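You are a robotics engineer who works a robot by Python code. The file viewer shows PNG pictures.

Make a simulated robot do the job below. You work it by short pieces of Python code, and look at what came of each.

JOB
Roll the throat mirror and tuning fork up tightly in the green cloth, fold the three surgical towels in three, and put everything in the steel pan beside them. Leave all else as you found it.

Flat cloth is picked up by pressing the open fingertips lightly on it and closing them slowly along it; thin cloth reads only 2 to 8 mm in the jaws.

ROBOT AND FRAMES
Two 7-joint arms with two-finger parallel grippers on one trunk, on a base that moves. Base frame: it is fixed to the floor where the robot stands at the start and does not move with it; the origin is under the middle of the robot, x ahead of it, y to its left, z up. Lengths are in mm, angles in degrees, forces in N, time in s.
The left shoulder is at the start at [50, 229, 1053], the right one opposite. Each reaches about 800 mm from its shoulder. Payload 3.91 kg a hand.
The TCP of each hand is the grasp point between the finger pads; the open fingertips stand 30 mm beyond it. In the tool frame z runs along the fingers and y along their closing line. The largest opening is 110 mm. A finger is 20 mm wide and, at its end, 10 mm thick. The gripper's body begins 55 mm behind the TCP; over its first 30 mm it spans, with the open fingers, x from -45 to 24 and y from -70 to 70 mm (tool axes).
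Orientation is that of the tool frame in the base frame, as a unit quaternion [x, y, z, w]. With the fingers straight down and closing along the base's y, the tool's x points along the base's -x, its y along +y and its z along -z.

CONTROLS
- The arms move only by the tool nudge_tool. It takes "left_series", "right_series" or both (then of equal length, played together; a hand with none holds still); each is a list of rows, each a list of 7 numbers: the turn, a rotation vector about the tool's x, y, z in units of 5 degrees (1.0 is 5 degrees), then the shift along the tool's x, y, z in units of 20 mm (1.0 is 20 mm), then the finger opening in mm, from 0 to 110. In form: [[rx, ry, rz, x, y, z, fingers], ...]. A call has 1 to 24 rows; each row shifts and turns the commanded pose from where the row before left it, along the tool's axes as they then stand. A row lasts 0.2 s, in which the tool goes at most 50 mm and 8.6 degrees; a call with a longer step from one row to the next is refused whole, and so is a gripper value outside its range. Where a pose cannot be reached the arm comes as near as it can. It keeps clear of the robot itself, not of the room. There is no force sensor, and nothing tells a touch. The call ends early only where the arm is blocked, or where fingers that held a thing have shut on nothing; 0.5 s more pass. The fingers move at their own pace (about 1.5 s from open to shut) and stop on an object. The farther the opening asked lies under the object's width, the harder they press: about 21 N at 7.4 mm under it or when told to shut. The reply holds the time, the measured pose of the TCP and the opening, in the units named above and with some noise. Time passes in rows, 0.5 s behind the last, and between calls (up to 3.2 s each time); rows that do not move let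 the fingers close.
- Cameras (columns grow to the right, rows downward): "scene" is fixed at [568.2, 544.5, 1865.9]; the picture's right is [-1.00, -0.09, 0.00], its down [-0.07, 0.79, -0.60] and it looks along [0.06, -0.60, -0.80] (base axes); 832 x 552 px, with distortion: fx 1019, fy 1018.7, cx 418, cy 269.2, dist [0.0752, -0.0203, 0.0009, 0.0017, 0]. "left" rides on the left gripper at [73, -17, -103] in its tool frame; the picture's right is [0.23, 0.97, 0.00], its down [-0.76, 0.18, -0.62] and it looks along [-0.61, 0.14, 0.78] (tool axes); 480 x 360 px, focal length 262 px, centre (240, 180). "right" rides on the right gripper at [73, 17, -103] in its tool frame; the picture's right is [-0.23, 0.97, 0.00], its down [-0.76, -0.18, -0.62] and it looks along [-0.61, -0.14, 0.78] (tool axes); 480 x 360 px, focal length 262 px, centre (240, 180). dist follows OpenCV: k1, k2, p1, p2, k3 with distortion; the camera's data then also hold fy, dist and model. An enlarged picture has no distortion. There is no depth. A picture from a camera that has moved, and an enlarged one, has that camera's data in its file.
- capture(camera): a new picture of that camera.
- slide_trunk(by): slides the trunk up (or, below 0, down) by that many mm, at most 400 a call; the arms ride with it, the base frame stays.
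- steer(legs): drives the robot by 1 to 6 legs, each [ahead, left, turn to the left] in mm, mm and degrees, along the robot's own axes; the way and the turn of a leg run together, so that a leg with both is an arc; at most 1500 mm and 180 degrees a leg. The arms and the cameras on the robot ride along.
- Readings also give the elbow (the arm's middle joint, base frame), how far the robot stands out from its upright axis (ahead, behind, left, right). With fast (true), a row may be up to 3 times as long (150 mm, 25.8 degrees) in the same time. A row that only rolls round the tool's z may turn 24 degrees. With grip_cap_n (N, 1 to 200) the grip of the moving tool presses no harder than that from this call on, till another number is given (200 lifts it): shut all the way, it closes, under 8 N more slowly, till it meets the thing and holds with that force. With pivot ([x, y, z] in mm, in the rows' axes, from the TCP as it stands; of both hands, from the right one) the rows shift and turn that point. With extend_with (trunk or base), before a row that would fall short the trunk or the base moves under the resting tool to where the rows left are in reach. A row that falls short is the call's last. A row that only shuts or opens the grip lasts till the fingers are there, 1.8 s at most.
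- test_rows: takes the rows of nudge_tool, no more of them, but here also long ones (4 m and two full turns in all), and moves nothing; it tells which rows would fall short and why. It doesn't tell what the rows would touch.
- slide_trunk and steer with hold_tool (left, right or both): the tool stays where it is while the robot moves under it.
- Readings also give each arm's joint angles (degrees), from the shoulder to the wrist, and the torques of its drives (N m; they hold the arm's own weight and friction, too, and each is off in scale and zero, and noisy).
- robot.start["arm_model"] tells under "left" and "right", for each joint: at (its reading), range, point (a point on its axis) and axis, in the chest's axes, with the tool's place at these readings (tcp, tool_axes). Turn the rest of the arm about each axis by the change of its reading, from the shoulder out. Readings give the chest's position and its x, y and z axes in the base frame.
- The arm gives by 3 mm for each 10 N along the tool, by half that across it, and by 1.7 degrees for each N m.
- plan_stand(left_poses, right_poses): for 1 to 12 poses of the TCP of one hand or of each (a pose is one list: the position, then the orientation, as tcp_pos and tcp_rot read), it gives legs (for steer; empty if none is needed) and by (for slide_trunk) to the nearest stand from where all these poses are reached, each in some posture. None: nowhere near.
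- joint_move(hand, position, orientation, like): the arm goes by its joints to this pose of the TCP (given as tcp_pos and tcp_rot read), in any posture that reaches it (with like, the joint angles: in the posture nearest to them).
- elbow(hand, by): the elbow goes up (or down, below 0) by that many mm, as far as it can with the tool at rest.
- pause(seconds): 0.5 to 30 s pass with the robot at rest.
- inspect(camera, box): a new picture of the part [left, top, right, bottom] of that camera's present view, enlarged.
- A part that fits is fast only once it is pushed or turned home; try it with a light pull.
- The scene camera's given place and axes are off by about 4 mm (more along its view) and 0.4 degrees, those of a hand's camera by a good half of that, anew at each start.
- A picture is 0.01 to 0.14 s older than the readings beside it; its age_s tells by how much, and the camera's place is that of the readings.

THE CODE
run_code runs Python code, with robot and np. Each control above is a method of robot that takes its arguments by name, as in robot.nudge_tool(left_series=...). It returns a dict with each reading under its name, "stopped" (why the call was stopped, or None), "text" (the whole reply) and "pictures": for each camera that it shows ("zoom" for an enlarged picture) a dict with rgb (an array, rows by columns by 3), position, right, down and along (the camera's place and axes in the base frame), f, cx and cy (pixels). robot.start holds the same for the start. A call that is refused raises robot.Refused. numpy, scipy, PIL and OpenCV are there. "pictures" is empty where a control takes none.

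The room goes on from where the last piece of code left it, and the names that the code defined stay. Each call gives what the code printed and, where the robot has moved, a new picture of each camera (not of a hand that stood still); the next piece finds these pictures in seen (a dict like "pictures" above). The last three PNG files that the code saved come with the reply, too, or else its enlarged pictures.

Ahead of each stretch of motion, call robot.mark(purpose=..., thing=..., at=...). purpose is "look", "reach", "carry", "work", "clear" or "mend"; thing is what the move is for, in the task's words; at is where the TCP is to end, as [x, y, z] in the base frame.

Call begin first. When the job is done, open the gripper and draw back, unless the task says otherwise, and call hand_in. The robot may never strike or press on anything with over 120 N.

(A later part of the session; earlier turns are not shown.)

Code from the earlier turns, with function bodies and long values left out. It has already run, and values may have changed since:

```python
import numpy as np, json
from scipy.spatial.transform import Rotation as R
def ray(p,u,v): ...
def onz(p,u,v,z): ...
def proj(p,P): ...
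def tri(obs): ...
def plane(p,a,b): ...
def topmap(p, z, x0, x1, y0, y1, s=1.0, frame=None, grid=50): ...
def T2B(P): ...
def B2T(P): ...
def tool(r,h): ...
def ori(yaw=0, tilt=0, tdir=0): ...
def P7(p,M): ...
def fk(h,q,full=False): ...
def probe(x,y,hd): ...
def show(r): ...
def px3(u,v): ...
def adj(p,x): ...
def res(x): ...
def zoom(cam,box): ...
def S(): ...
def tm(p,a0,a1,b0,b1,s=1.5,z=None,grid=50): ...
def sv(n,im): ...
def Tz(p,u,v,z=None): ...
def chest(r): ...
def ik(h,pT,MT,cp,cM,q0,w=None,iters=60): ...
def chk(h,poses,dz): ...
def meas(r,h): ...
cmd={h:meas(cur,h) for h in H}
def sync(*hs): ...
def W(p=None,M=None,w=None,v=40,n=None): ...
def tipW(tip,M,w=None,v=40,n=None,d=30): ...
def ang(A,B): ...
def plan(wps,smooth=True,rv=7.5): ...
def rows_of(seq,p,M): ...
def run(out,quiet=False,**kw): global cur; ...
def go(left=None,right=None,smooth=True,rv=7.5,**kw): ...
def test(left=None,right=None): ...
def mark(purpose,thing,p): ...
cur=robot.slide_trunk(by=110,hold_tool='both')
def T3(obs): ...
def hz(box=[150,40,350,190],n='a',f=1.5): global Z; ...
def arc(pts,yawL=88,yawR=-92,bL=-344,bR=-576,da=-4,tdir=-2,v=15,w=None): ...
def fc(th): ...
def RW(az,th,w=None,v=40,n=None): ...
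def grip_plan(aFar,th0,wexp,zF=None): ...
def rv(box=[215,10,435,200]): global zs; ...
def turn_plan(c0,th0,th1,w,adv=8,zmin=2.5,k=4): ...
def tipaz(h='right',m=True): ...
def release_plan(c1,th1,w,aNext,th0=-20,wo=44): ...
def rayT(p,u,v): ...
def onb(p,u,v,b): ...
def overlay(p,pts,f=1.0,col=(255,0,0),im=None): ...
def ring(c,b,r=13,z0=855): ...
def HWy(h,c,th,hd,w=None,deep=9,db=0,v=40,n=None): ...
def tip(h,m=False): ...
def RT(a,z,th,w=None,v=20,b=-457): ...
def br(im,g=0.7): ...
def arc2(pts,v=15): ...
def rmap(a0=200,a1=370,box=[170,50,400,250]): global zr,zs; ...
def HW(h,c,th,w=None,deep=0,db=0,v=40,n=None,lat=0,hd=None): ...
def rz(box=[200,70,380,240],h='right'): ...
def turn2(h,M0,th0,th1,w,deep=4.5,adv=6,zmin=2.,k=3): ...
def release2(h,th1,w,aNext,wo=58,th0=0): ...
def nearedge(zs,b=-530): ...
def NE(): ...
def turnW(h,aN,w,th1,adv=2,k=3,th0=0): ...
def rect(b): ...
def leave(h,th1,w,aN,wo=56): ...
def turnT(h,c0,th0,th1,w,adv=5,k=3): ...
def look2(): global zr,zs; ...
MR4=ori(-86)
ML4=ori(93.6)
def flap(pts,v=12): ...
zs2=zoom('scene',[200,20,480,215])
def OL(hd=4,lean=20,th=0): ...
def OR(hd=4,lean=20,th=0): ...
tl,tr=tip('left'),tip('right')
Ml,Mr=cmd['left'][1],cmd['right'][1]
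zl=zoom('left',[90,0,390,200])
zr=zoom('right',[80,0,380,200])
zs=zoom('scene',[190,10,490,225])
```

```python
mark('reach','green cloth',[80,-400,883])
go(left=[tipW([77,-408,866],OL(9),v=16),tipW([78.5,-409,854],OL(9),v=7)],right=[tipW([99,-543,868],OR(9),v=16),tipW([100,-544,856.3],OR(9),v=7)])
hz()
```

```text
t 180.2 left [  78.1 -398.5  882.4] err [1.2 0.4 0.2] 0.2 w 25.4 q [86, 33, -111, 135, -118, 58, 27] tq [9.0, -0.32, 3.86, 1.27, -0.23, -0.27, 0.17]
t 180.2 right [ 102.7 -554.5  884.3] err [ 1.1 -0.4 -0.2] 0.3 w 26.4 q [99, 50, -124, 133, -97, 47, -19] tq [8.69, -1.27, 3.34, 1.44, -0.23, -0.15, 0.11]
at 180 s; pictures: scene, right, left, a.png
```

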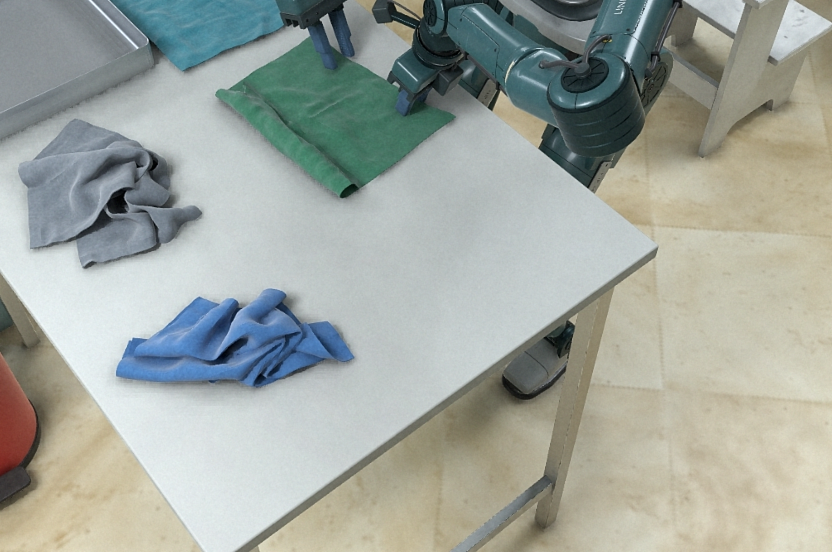

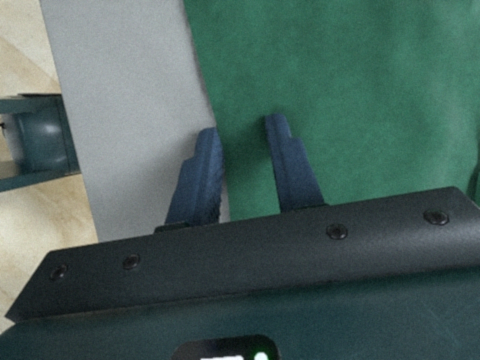

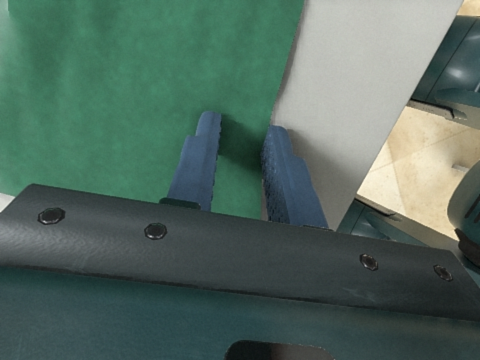

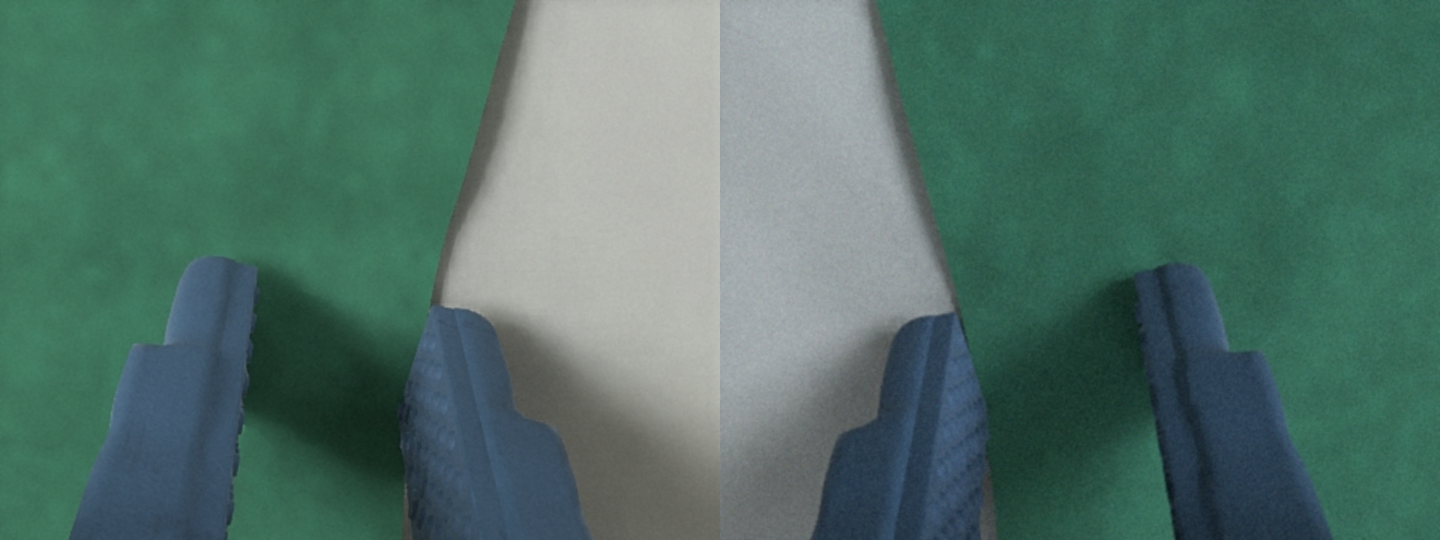

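```python
go(left=[tipW([79,-409,852.8],OL(9),n=1),tipW([81.5,-408.6,852.8],OL(9),20,n=2),tipW([84.5,-408.1,852.8],OL(9),14,n=2),tipW([89,-407.4,853.3],OL(9),0,n=2),W(n=1)],
   right=[tipW([100.5,-544,854.3],OR(9),n=1),tipW([103,-543.6,854.3],OR(9),20,n=2),tipW([106,-543.1,854.3],OR(9),14,n=2),tipW([110.5,-542.4,854.8],OR(9),0,n=2),W(n=1)])
hz()
```

```text
t 182.4 left [  88.1 -396.7  882.5] err [0.7 0.6 1. ] 0.2 w 1.8 q [87, 34, -111, 133, -116, 57, 25] tq [9.97, 0.07, 3.61, 0.22, -0.14, 0.03, 0.07]
t 182.4 right [ 111.6 -553.   884.3] err [-0.5 -0.4  1.3] 0.3 w 1.8 q [99, 49, -123, 131, -95, 47, -22] tq [8.16, -1.28, 3.06, 0.09, -0.38, 0.11, 0.11]
at 182 s; pictures: scene, right, left, a.png
```

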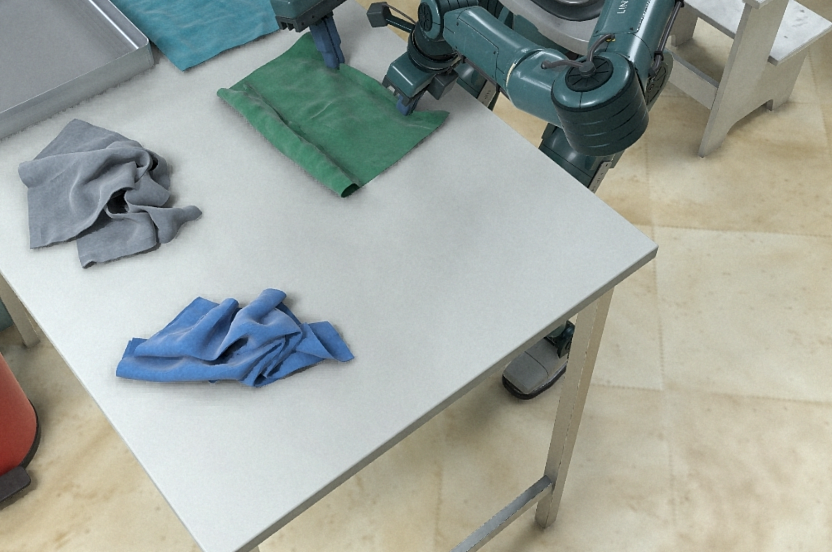

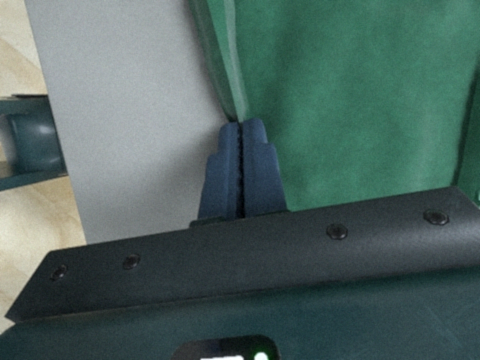

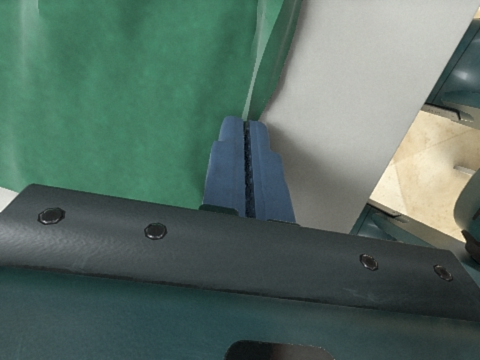

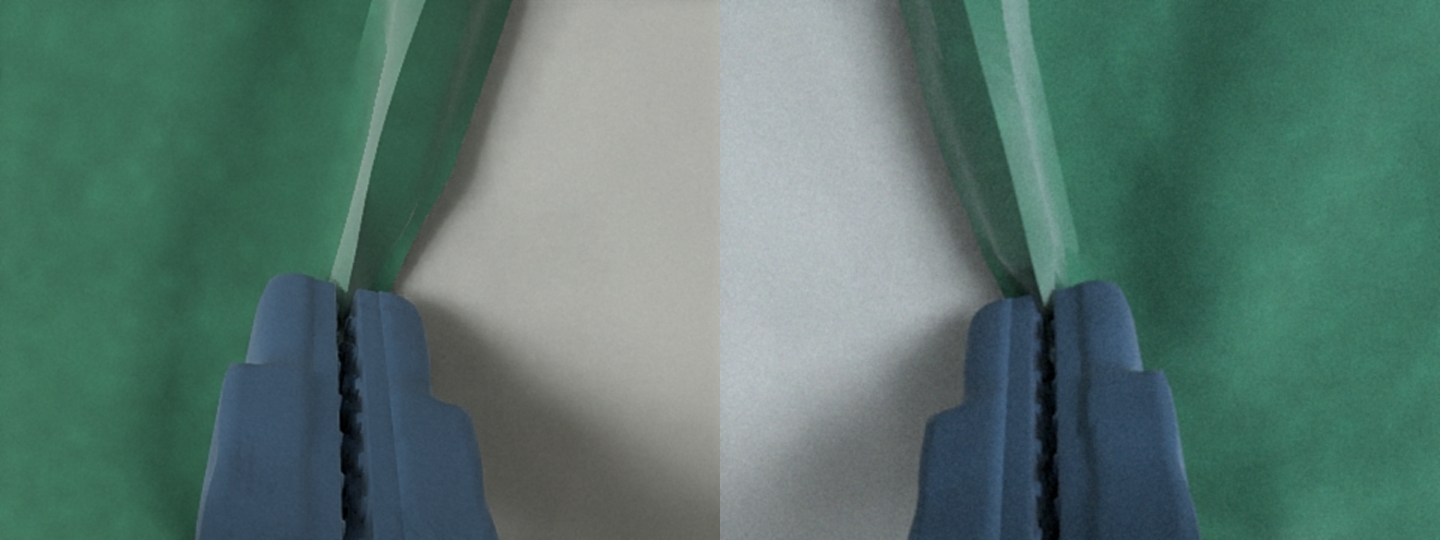

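```python
def tail(pts,PL,PR,dl,hdP=3.7,v=30,lean=20):
    # pts: (d along normal from pivot, z, lateral, yaw, frac of radial shortening for right)
    n=np.array([np.cos(np.radians(hdP)),np.sin(np.radians(hdP))]);t=np.array([-n[1],n[0]]);L=[];Rr=[]
    for d,z,lat,yw,th in pts:
        u=np.array([d,z])/np.hypot(d,z);dr,zr_=d-dl*u[0],z-dl*u[1]
        L.append(tipW([*(np.array(PL)+n*d+t*lat),853+z],OL(yw,lean,th),None,v));Rr.append(tipW([*(np.array(PR)+n*dr+t*lat),855.5+zr_],OR(yw,lean,th),None,v))
    return L,Rr
PL,PR=(244,-389),(252,-524)
mark('work','green cloth',[375,-375,935])
L,Rr=tail([(-148,28,-8,9,0),(-106,106,-8,7,0),(0,149,-7,4,0),(96,108,-6,1,0),(128,53,-5,-1,0)],PL,PR,13.5,v=28)
go(left=L,right=Rr)
hz([0,0,480,360],f=1.5);rv([150,30,450,250])
```

```text
t 186.4 left [ 373.2 -375.8  932.8] err [ 1.  -0.3 -1.4] 0.3 w 1.8 q [87, 21, -96, 66, -75, 69, -49] tq [17.08, 1.0, 5.6, -0.42, -0.23, -0.13, 0.16]
t 186.4 right [ 368.4 -532.   930.9] err [ 1.  -0.2 -0.6] 0.3 w 1.8 q [95, 26, -109, 71, -64, 62, -52] tq [15.22, 1.54, 4.54, -1.6, -0.41, 0.05, 0.12]
at 187 s; pictures: scene, right, left, a.png, b.png
```

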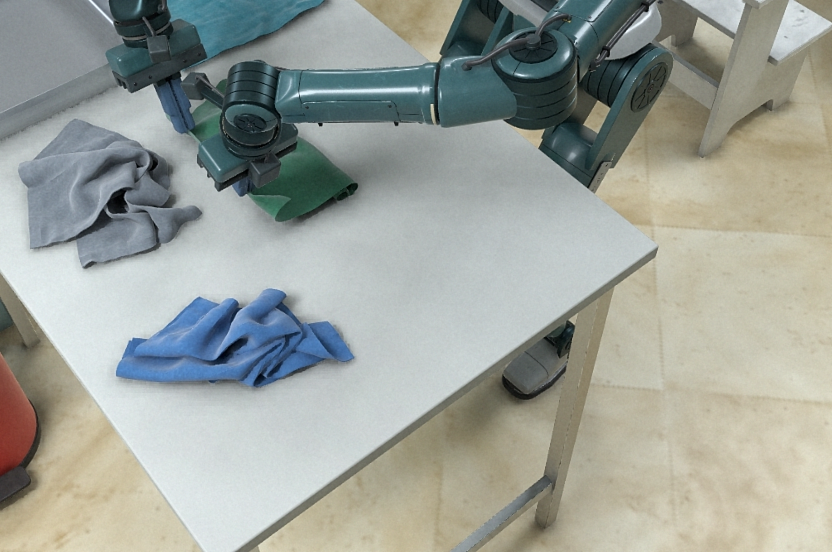

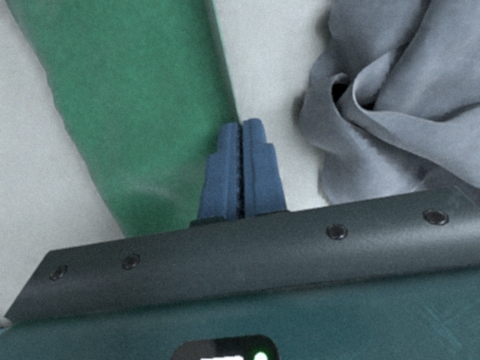

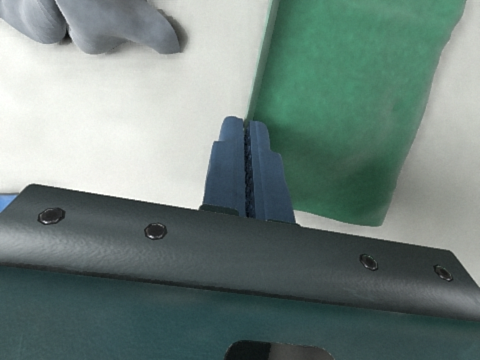

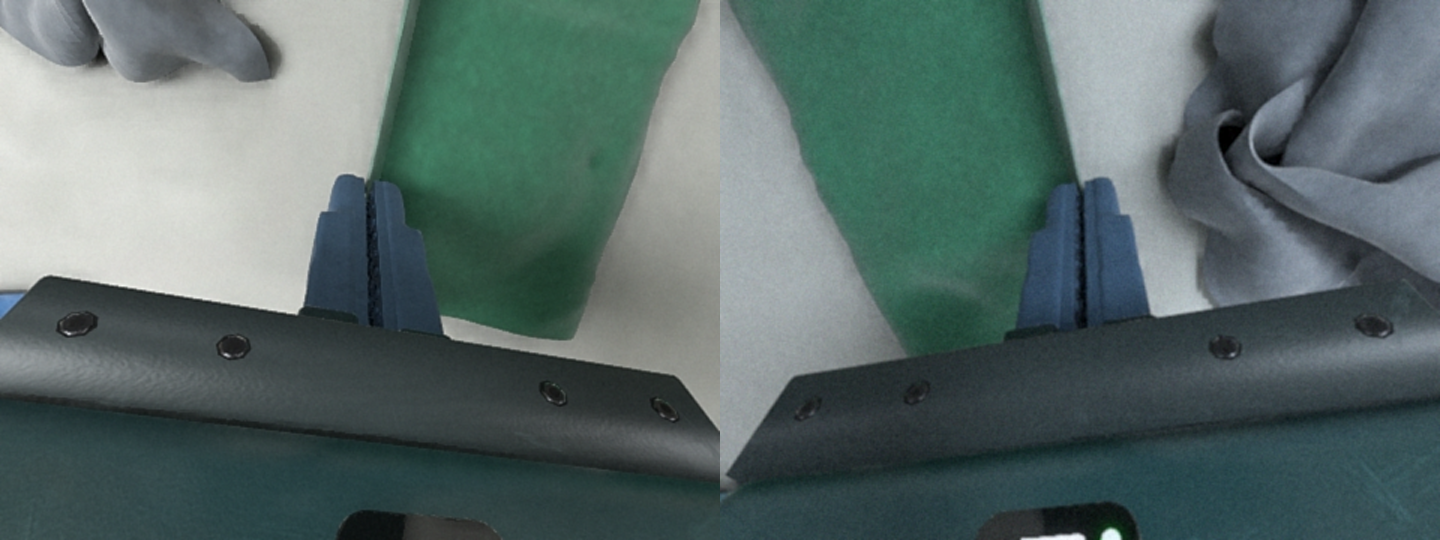

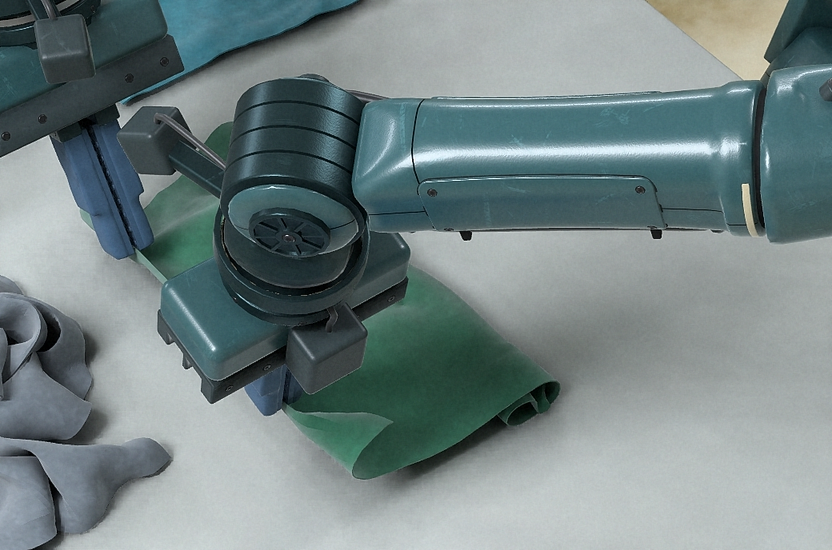

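```python
zl=robot.capture(camera='left')['pictures']['left'];zr=robot.capture(camera='right')['pictures']['right']
sv('a',np.hstack([tm(zl,200,400,-470,-300,3.2,grid=10,z=864),tm(zr,200,400,-610,-440,3.2,grid=10,z=866)]))
ze=zoom('scene',[305,160,385,215]);sv('b',ze['rgb'])
sv('c',tm(ze,200,320,-380,-290,7,grid=10,z=856))
```

```text
at 187 s; pictures: a.png, b.png, c.png
```

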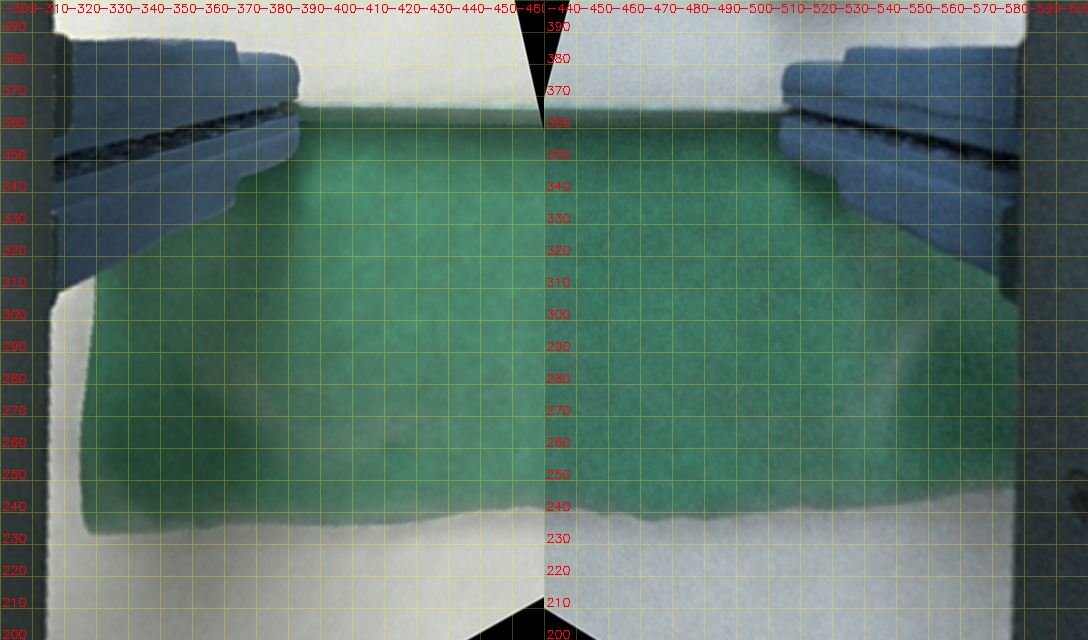

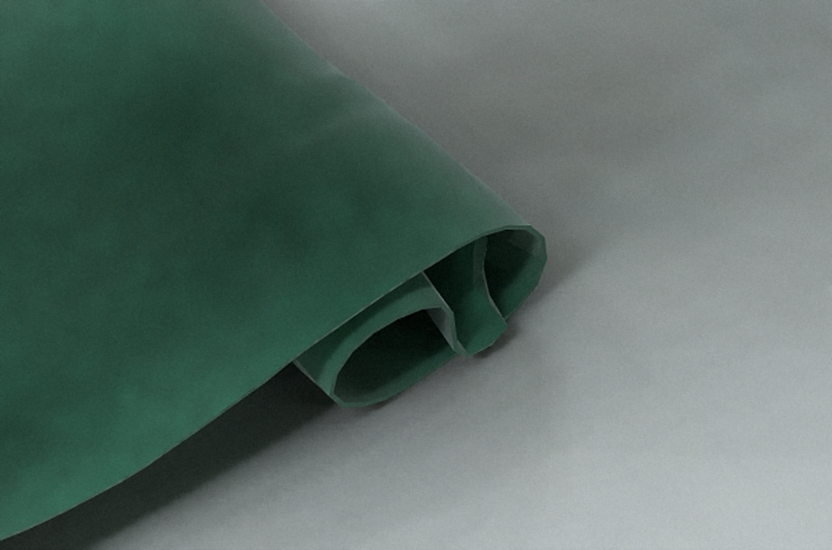

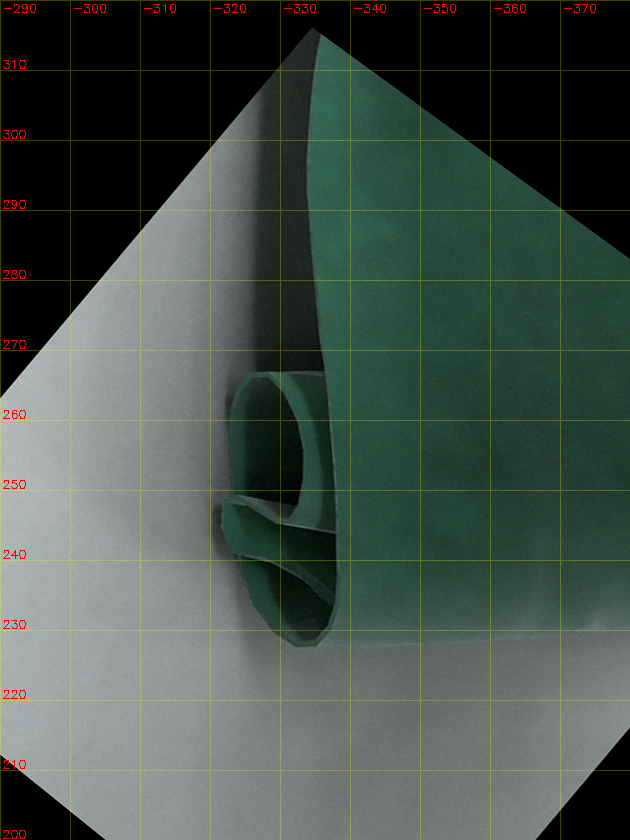

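```python
mark('work','green cloth',[388,-375,893])
L,Rr=tail([(138,32,-5,-1,0),(144,13,-5,-1,0)],PL,PR,11,v=12)
go(left=L,right=Rr)
zl=robot.capture(camera='left')['pictures']['left'];zr=robot.capture(camera='right')['pictures']['right']
sv('a',np.hstack([tm(zl,200,420,-470,-300,3.2,grid=10,z=864),tm(zr,200,420,-610,-440,3.2,grid=10,z=866)]))
ze=zoom('scene',[305,160,385,215]);sv('b',ze['rgb'])
```

```text
t 188.0 left [ 389.2 -374.2  893.3] err [ 1.   0.2 -0.9] 0.2 w 1.8 q [83, 17, -96, 58, -75, 68, -54] tq [16.56, -0.01, 4.77, -1.08, -0.31, -0.14, 0.06]
t 188.0 right [ 385.4 -530.7  895.2] err [ 0.5 -0.  -0.5] 0.4 w 1.8 q [90, 22, -108, 63, -64, 61, -57] tq [15.71, 1.45, 3.76, -1.29, -0.49, 0.07, 0.12]
at 188 s; pictures: scene, right, left, a.png, b.png
```

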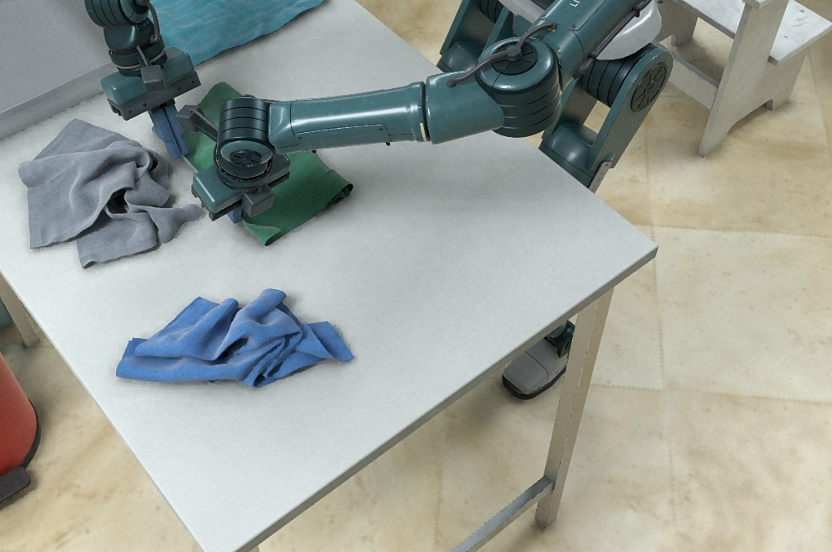

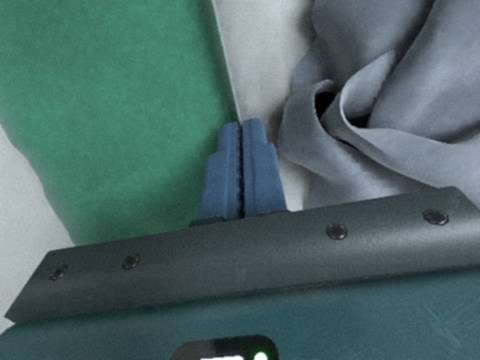

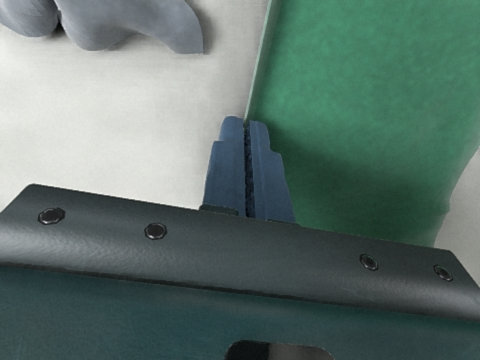

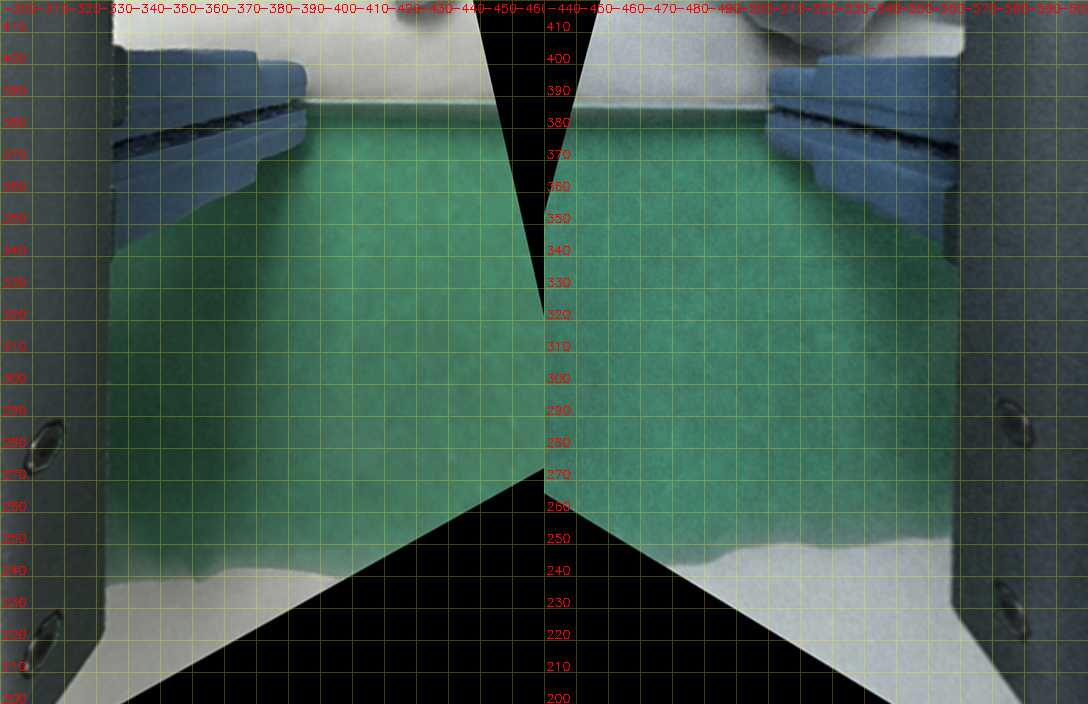

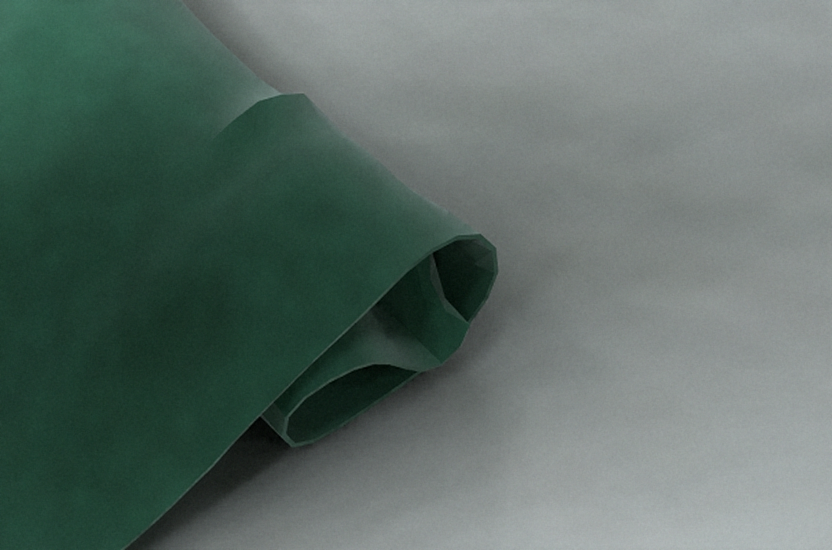

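```python
mark('clear','green cloth',[380,-370,930])
tl,tr=tip('left'),tip('right');Ml,Mr=cmd['left'][1],cmd['right'][1]
go(left=[tipW(tl+[0,0,-3],Ml,15,n=2),tipW(tl+[2,7,24],Ml,v=16)],right=[tipW(tr+[-1,0,-3],Mr,15,n=2),tipW(tr+[0,-7,24],Mr,v=16)],quiet=True)
mark('reach','green roll',[263,-452,925])
go(left=[tipW([330,-300,925],OL(2,12),26,v=45),tipW([250,-235,935],OL(4,8),v=40)],
   right=[tipW([325,-495,915],OR(2,10),50,v=45),tipW([263,-452,895],OR(3.7,0),v=35)])
zr=robot.capture(camera='right')['pictures']['right'];zs=zoom('scene',[150,40,410,260])
sv('a',np.hstack([tm(zs,210,420,-620,-300,2.6,grid=20,z=862),tm(zr,210,420,-560,-380,2.6,grid=10,z=866)]));sv('b',zs['rgb'])
```

```text
t 191.0 left [ 250.9 -230.7  963.7] err [ 1.2  0.2 -1. ] 0.1 w 25.7 q [97, 52, -101, 107, -84, 76, -32] tq [11.96, -1.75, 6.58, -0.72, 0.13, -0.15, 0.08]
t 191.0 right [ 264.4 -452.6  924.7] err [ 1.4 -0.6 -0.3] 0.5 w 49.8 q [104, 12, -118, 89, -75, 65, -23] tq [13.21, 0.8, 4.88, -1.77, -0.12, 0.07, 0.03]
at 191 s; pictures: scene, right, left, a.png, b.png
```

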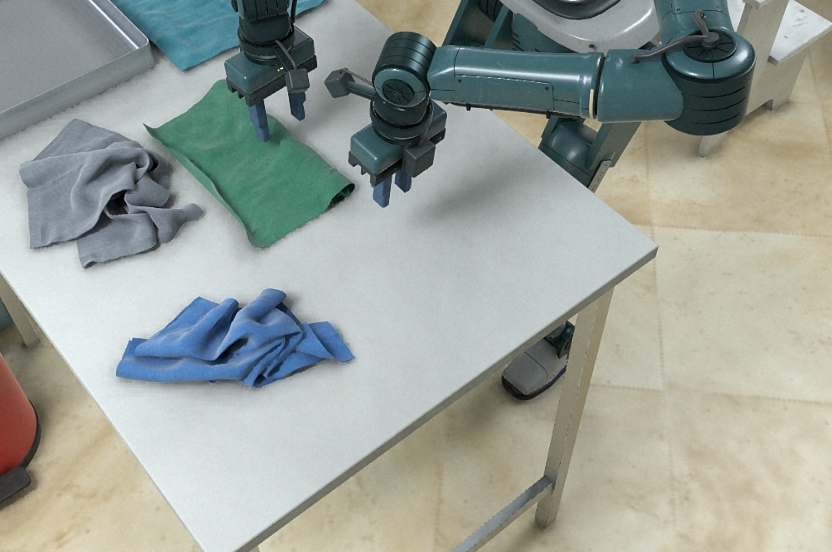

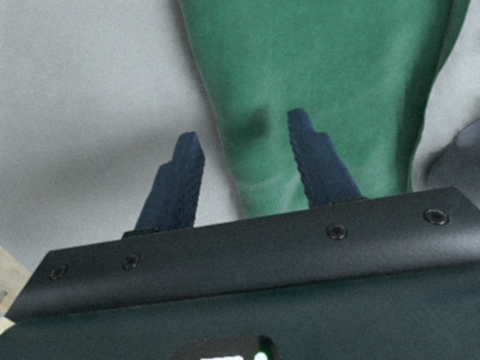

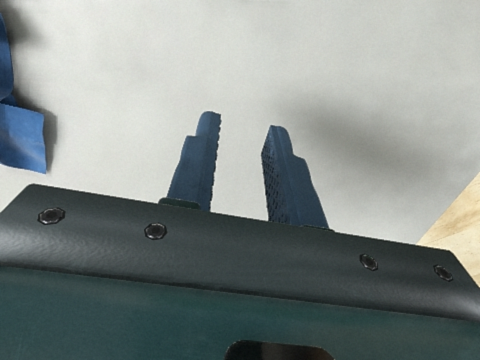

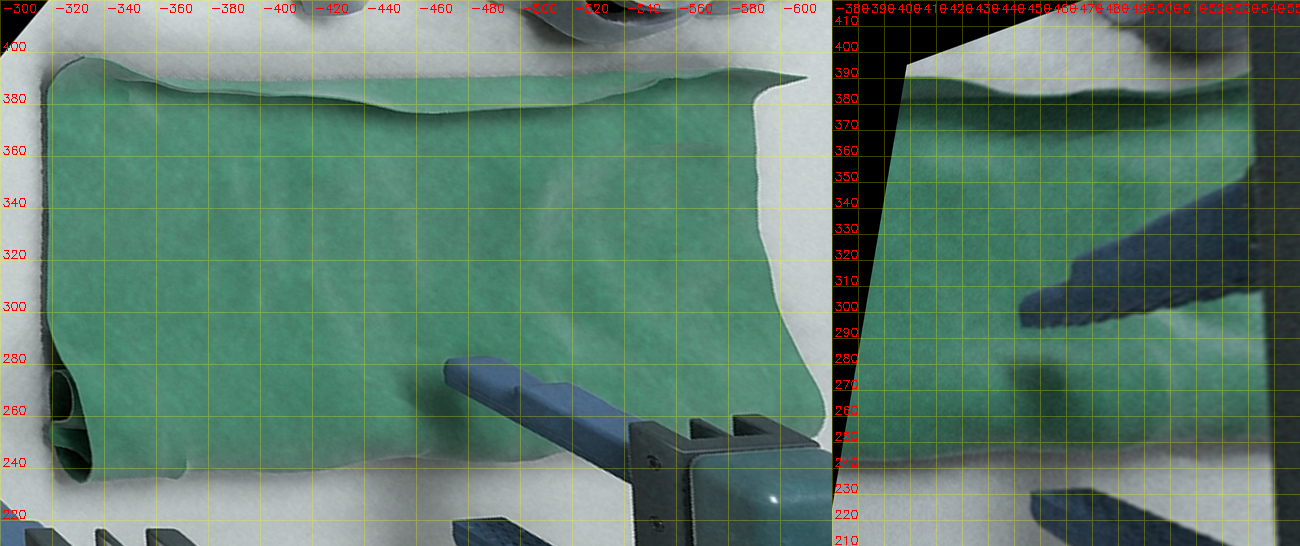

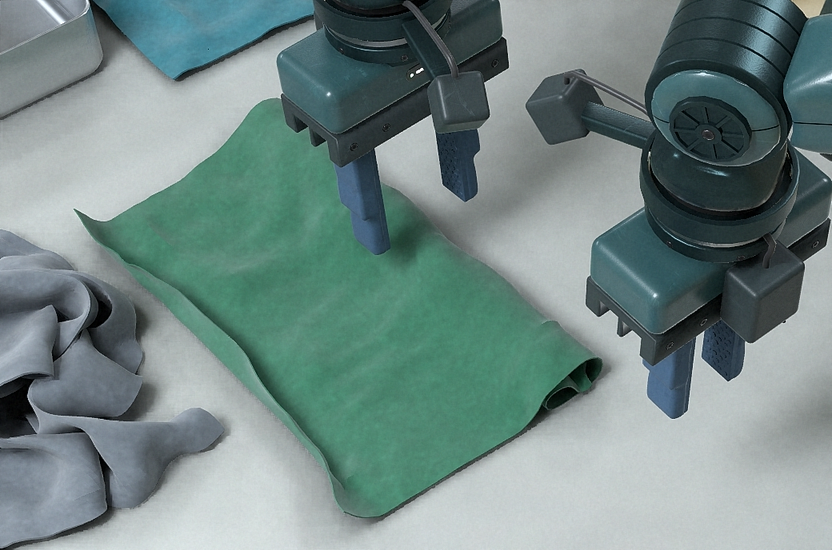

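```python
MRr=OR(3.7,0)
go(right=[tipW([262,-452,875],MRr,46,v=14),tipW([261.5,-452,858.2],MRr,v=7)])
z1=zoom('right',[120,30,360,210])
go(right=[W(w=0,n=1),W(n=3)],grip_cap_n=8)
z2=zoom('right',[120,30,360,210]);sv('a',np.hstack([z1['rgb'],z2['rgb']]));rv([150,40,410,260])
```

```text
t 192.4 right [ 262.9 -453.   887.7] err [ 1.4 -1.  -0.5] 0.5 w 45.8 q [100, 11, -120, 88, -78, 62, -22] tq [13.57, 0.0, 4.65, -1.34, -0.28, 0.02, 0.15]
t 194.4 right [ 262.5 -452.5  888. ] err [ 1.  -0.5 -0.2] 0.3 w 26.9 q [100, 10, -120, 88, -78, 62, -22] tq [13.49, 0.72, 4.53, -1.15, -0.21, 0.09, 0.08]
at 194 s; pictures: scene, right, a.png, b.png
```

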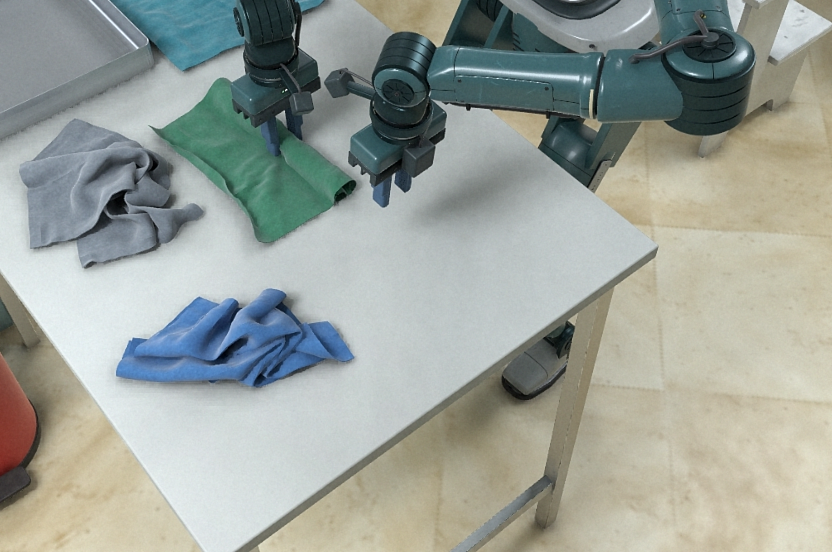

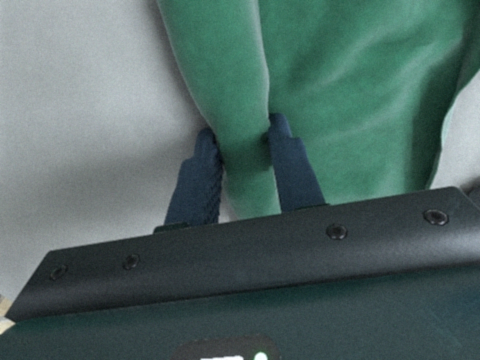

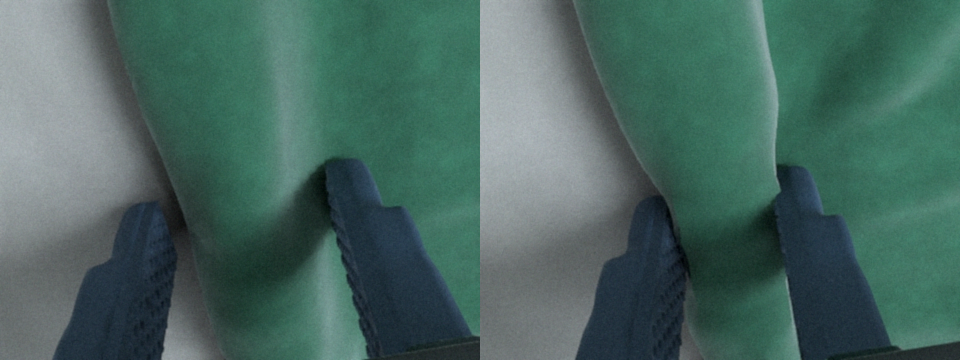

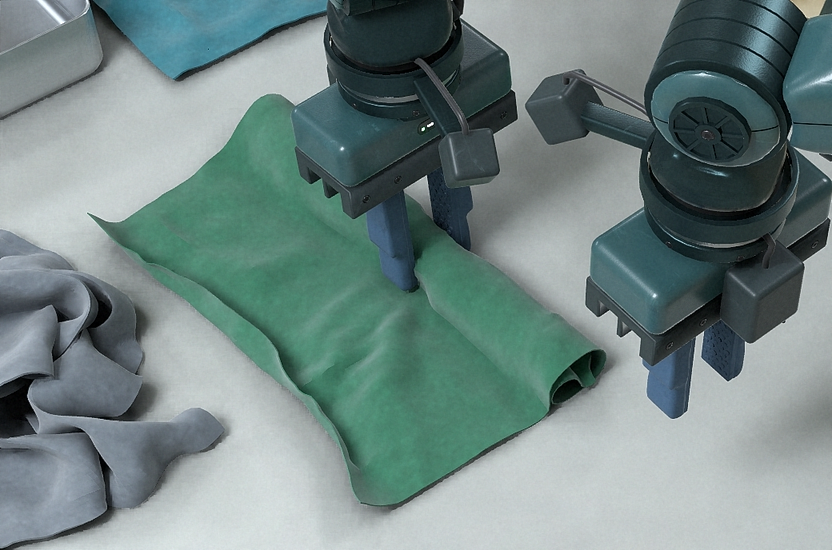

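```python
mark('work','green roll',[160,-458,1015])
go(right=[W(w=0,n=1),tipW([260,-452,878],MRr,v=10),tipW([225,-454,940],MRr,v=28),tipW([160,-458,985],MRr,v=28)],grip_cap_n=14)
zs=zoom('scene',[190,0,450,172]);sv('b',zs['rgb'])
```

```text
t 196.7 right [ 160.4 -458.3 1014.2] err [ 0.4 -0.3 -0.8] 0.4 w 26.7 q [118, 18, -112, 113, -69, 69, -8] tq [11.12, 0.94, 4.82, -2.53, -0.12, 0.15, 0.04]
at 197 s; pictures: scene, right, b.png
```

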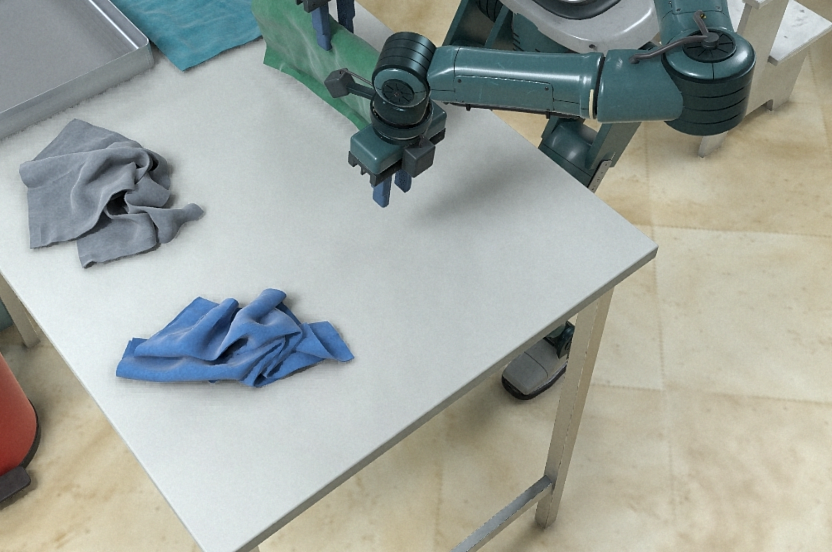

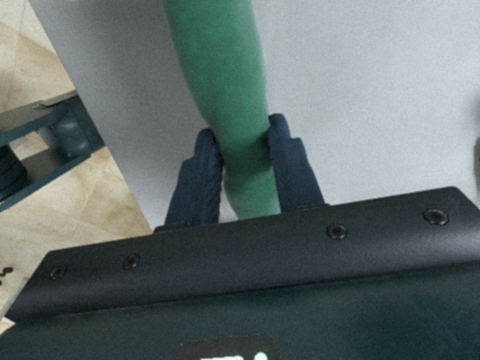

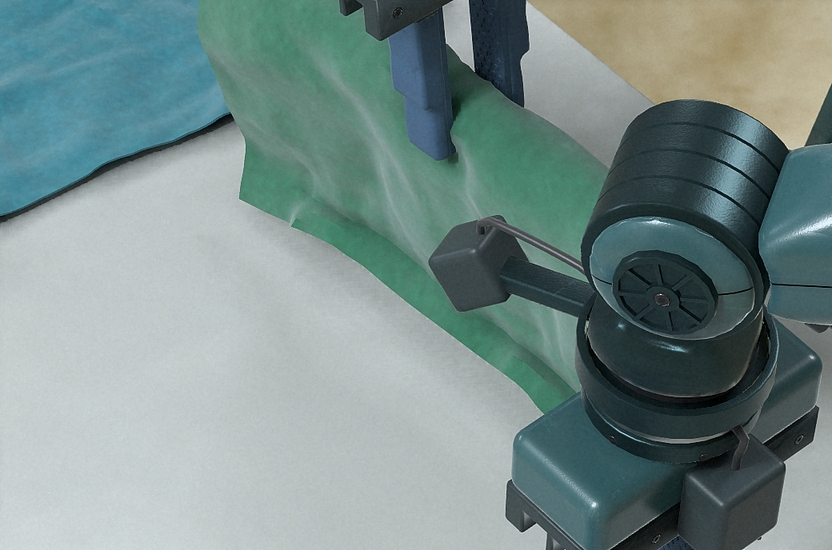

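```python
mark('work','green roll',[305,-450,890])
go(right=[tipW([182,-457,967],MRr,v=20),tipW([222,-455,945],MRr,v=22),tipW([260,-453,905],MRr,v=22),tipW([283,-452,872],MRr,v=18),tipW([296,-451,862],MRr,v=9),tipW([306,-450,859.6],MRr,v=6)])
zs=zoom('scene',[170,40,400,230]);sv('b',zs['rgb'])
zr=robot.capture(camera='right')['pictures']['right']
sv('a',np.hstack([tm(zs,170,350,-620,-300,2.6,grid=20,z=860),tm(zr,170,350,-560,-380,2.6,grid=10,z=862)]))
```

```text
t 200.0 right [ 307.1 -450.5  890.2] err [ 1.1 -0.5  0.6] 0.3 w 26.7 q [98, 8, -119, 75, -75, 66, -31] tq [13.82, -0.21, 4.32, -1.53, -0.28, 0.02, 0.1]
at 200 s; pictures: scene, right, b.png, a.png
```

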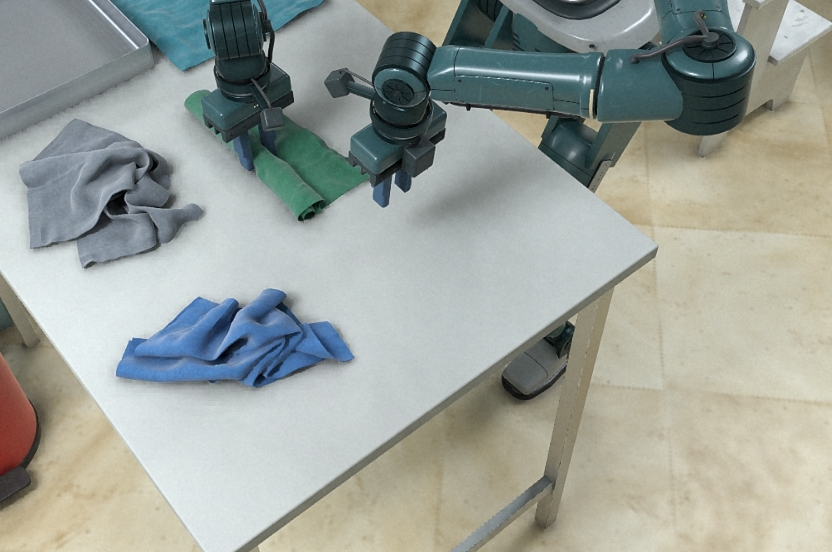

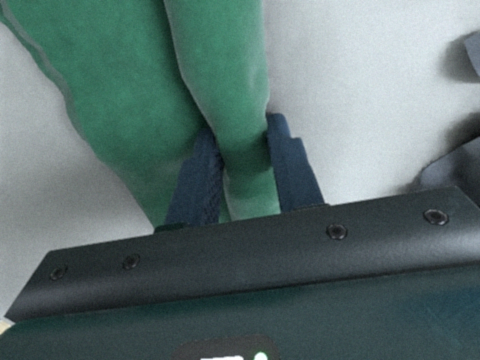

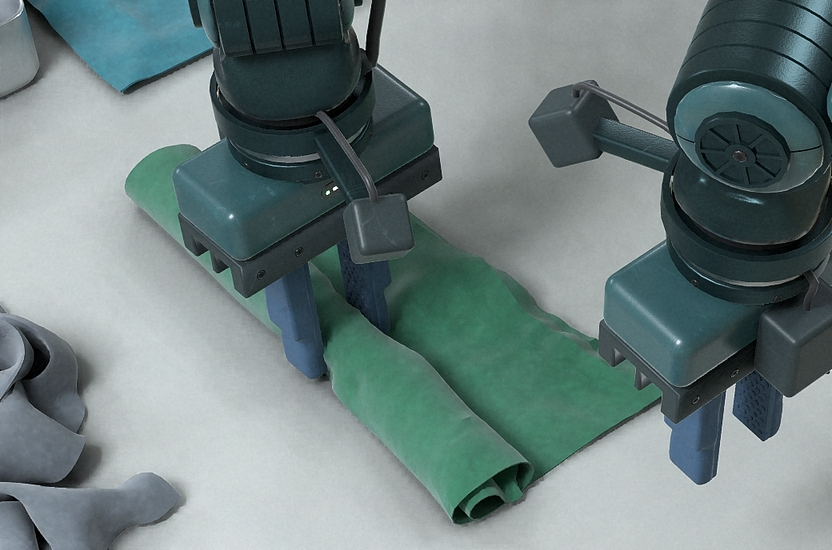

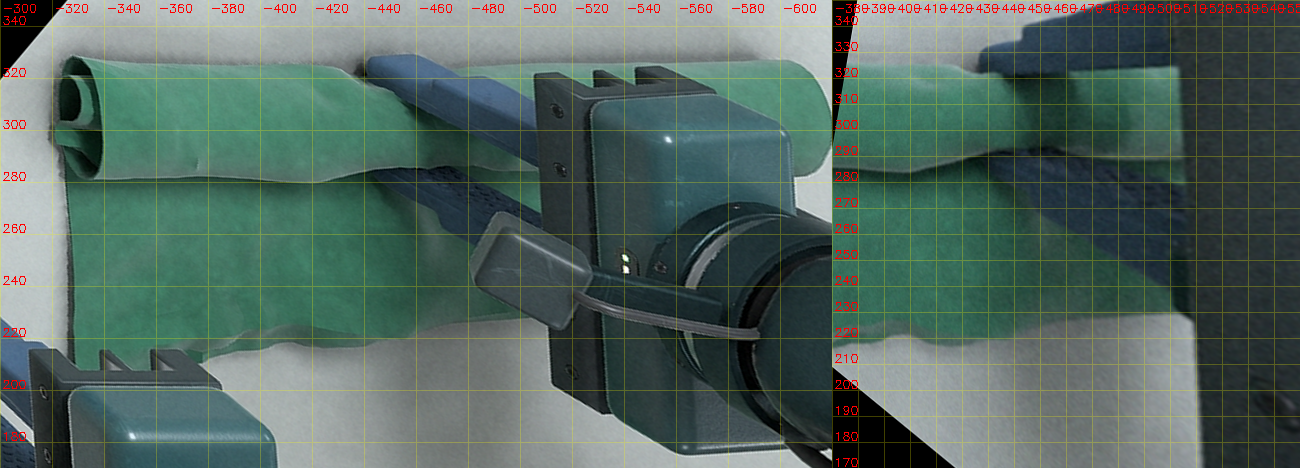

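```python
mark('clear','green roll',[300,-465,925])
go(right=[tipW([306,-450,860],MRr,40,n=2),tipW([305,-451,890],MRr,v=16)],quiet=True)
mark('reach','green cloth',[228,-538,912])
go(left=[tipW([235,-290,915],OL(5,14),v=40),tipW([218,-394,884],OL(6),24,v=35)],
   right=[tipW([265,-510,900],OR(5,14),24,v=40),tipW([232,-527,886],OR(6),v=35)],grip_cap_n=200)
zl=zoom('left',[20,0,400,230]);zr=zoom('right',[80,0,460,230]);zs=zoom('scene',[170,40,400,230])
sv('a',np.hstack([tm(zl,180,340,-470,-320,4,grid=10,z=857),tm(zr,180,340,-600,-450,4,grid=10,z=859)]));sv('b',zs['rgb'])
```

```text
t 203.2 left [ 217.9 -383.5  911.7] err [ 0.9  0.3 -0.5] 0.1 w 25.7 q [88, 35, -101, 110, -93, 59, -10] tq [13.29, -0.28, 6.62, 0.63, 0.02, -0.47, 0.09]
t 203.2 right [ 234.2 -537.3  914. ] err [ 1.1 -0.1 -0.2] 0.3 w 23.7 q [100, 40, -117, 106, -75, 52, -38] tq [11.74, -0.96, 4.9, -0.45, -0.06, -0.17, 0.1]
at 203 s; pictures: scene, right, left, a.png, b.png
```

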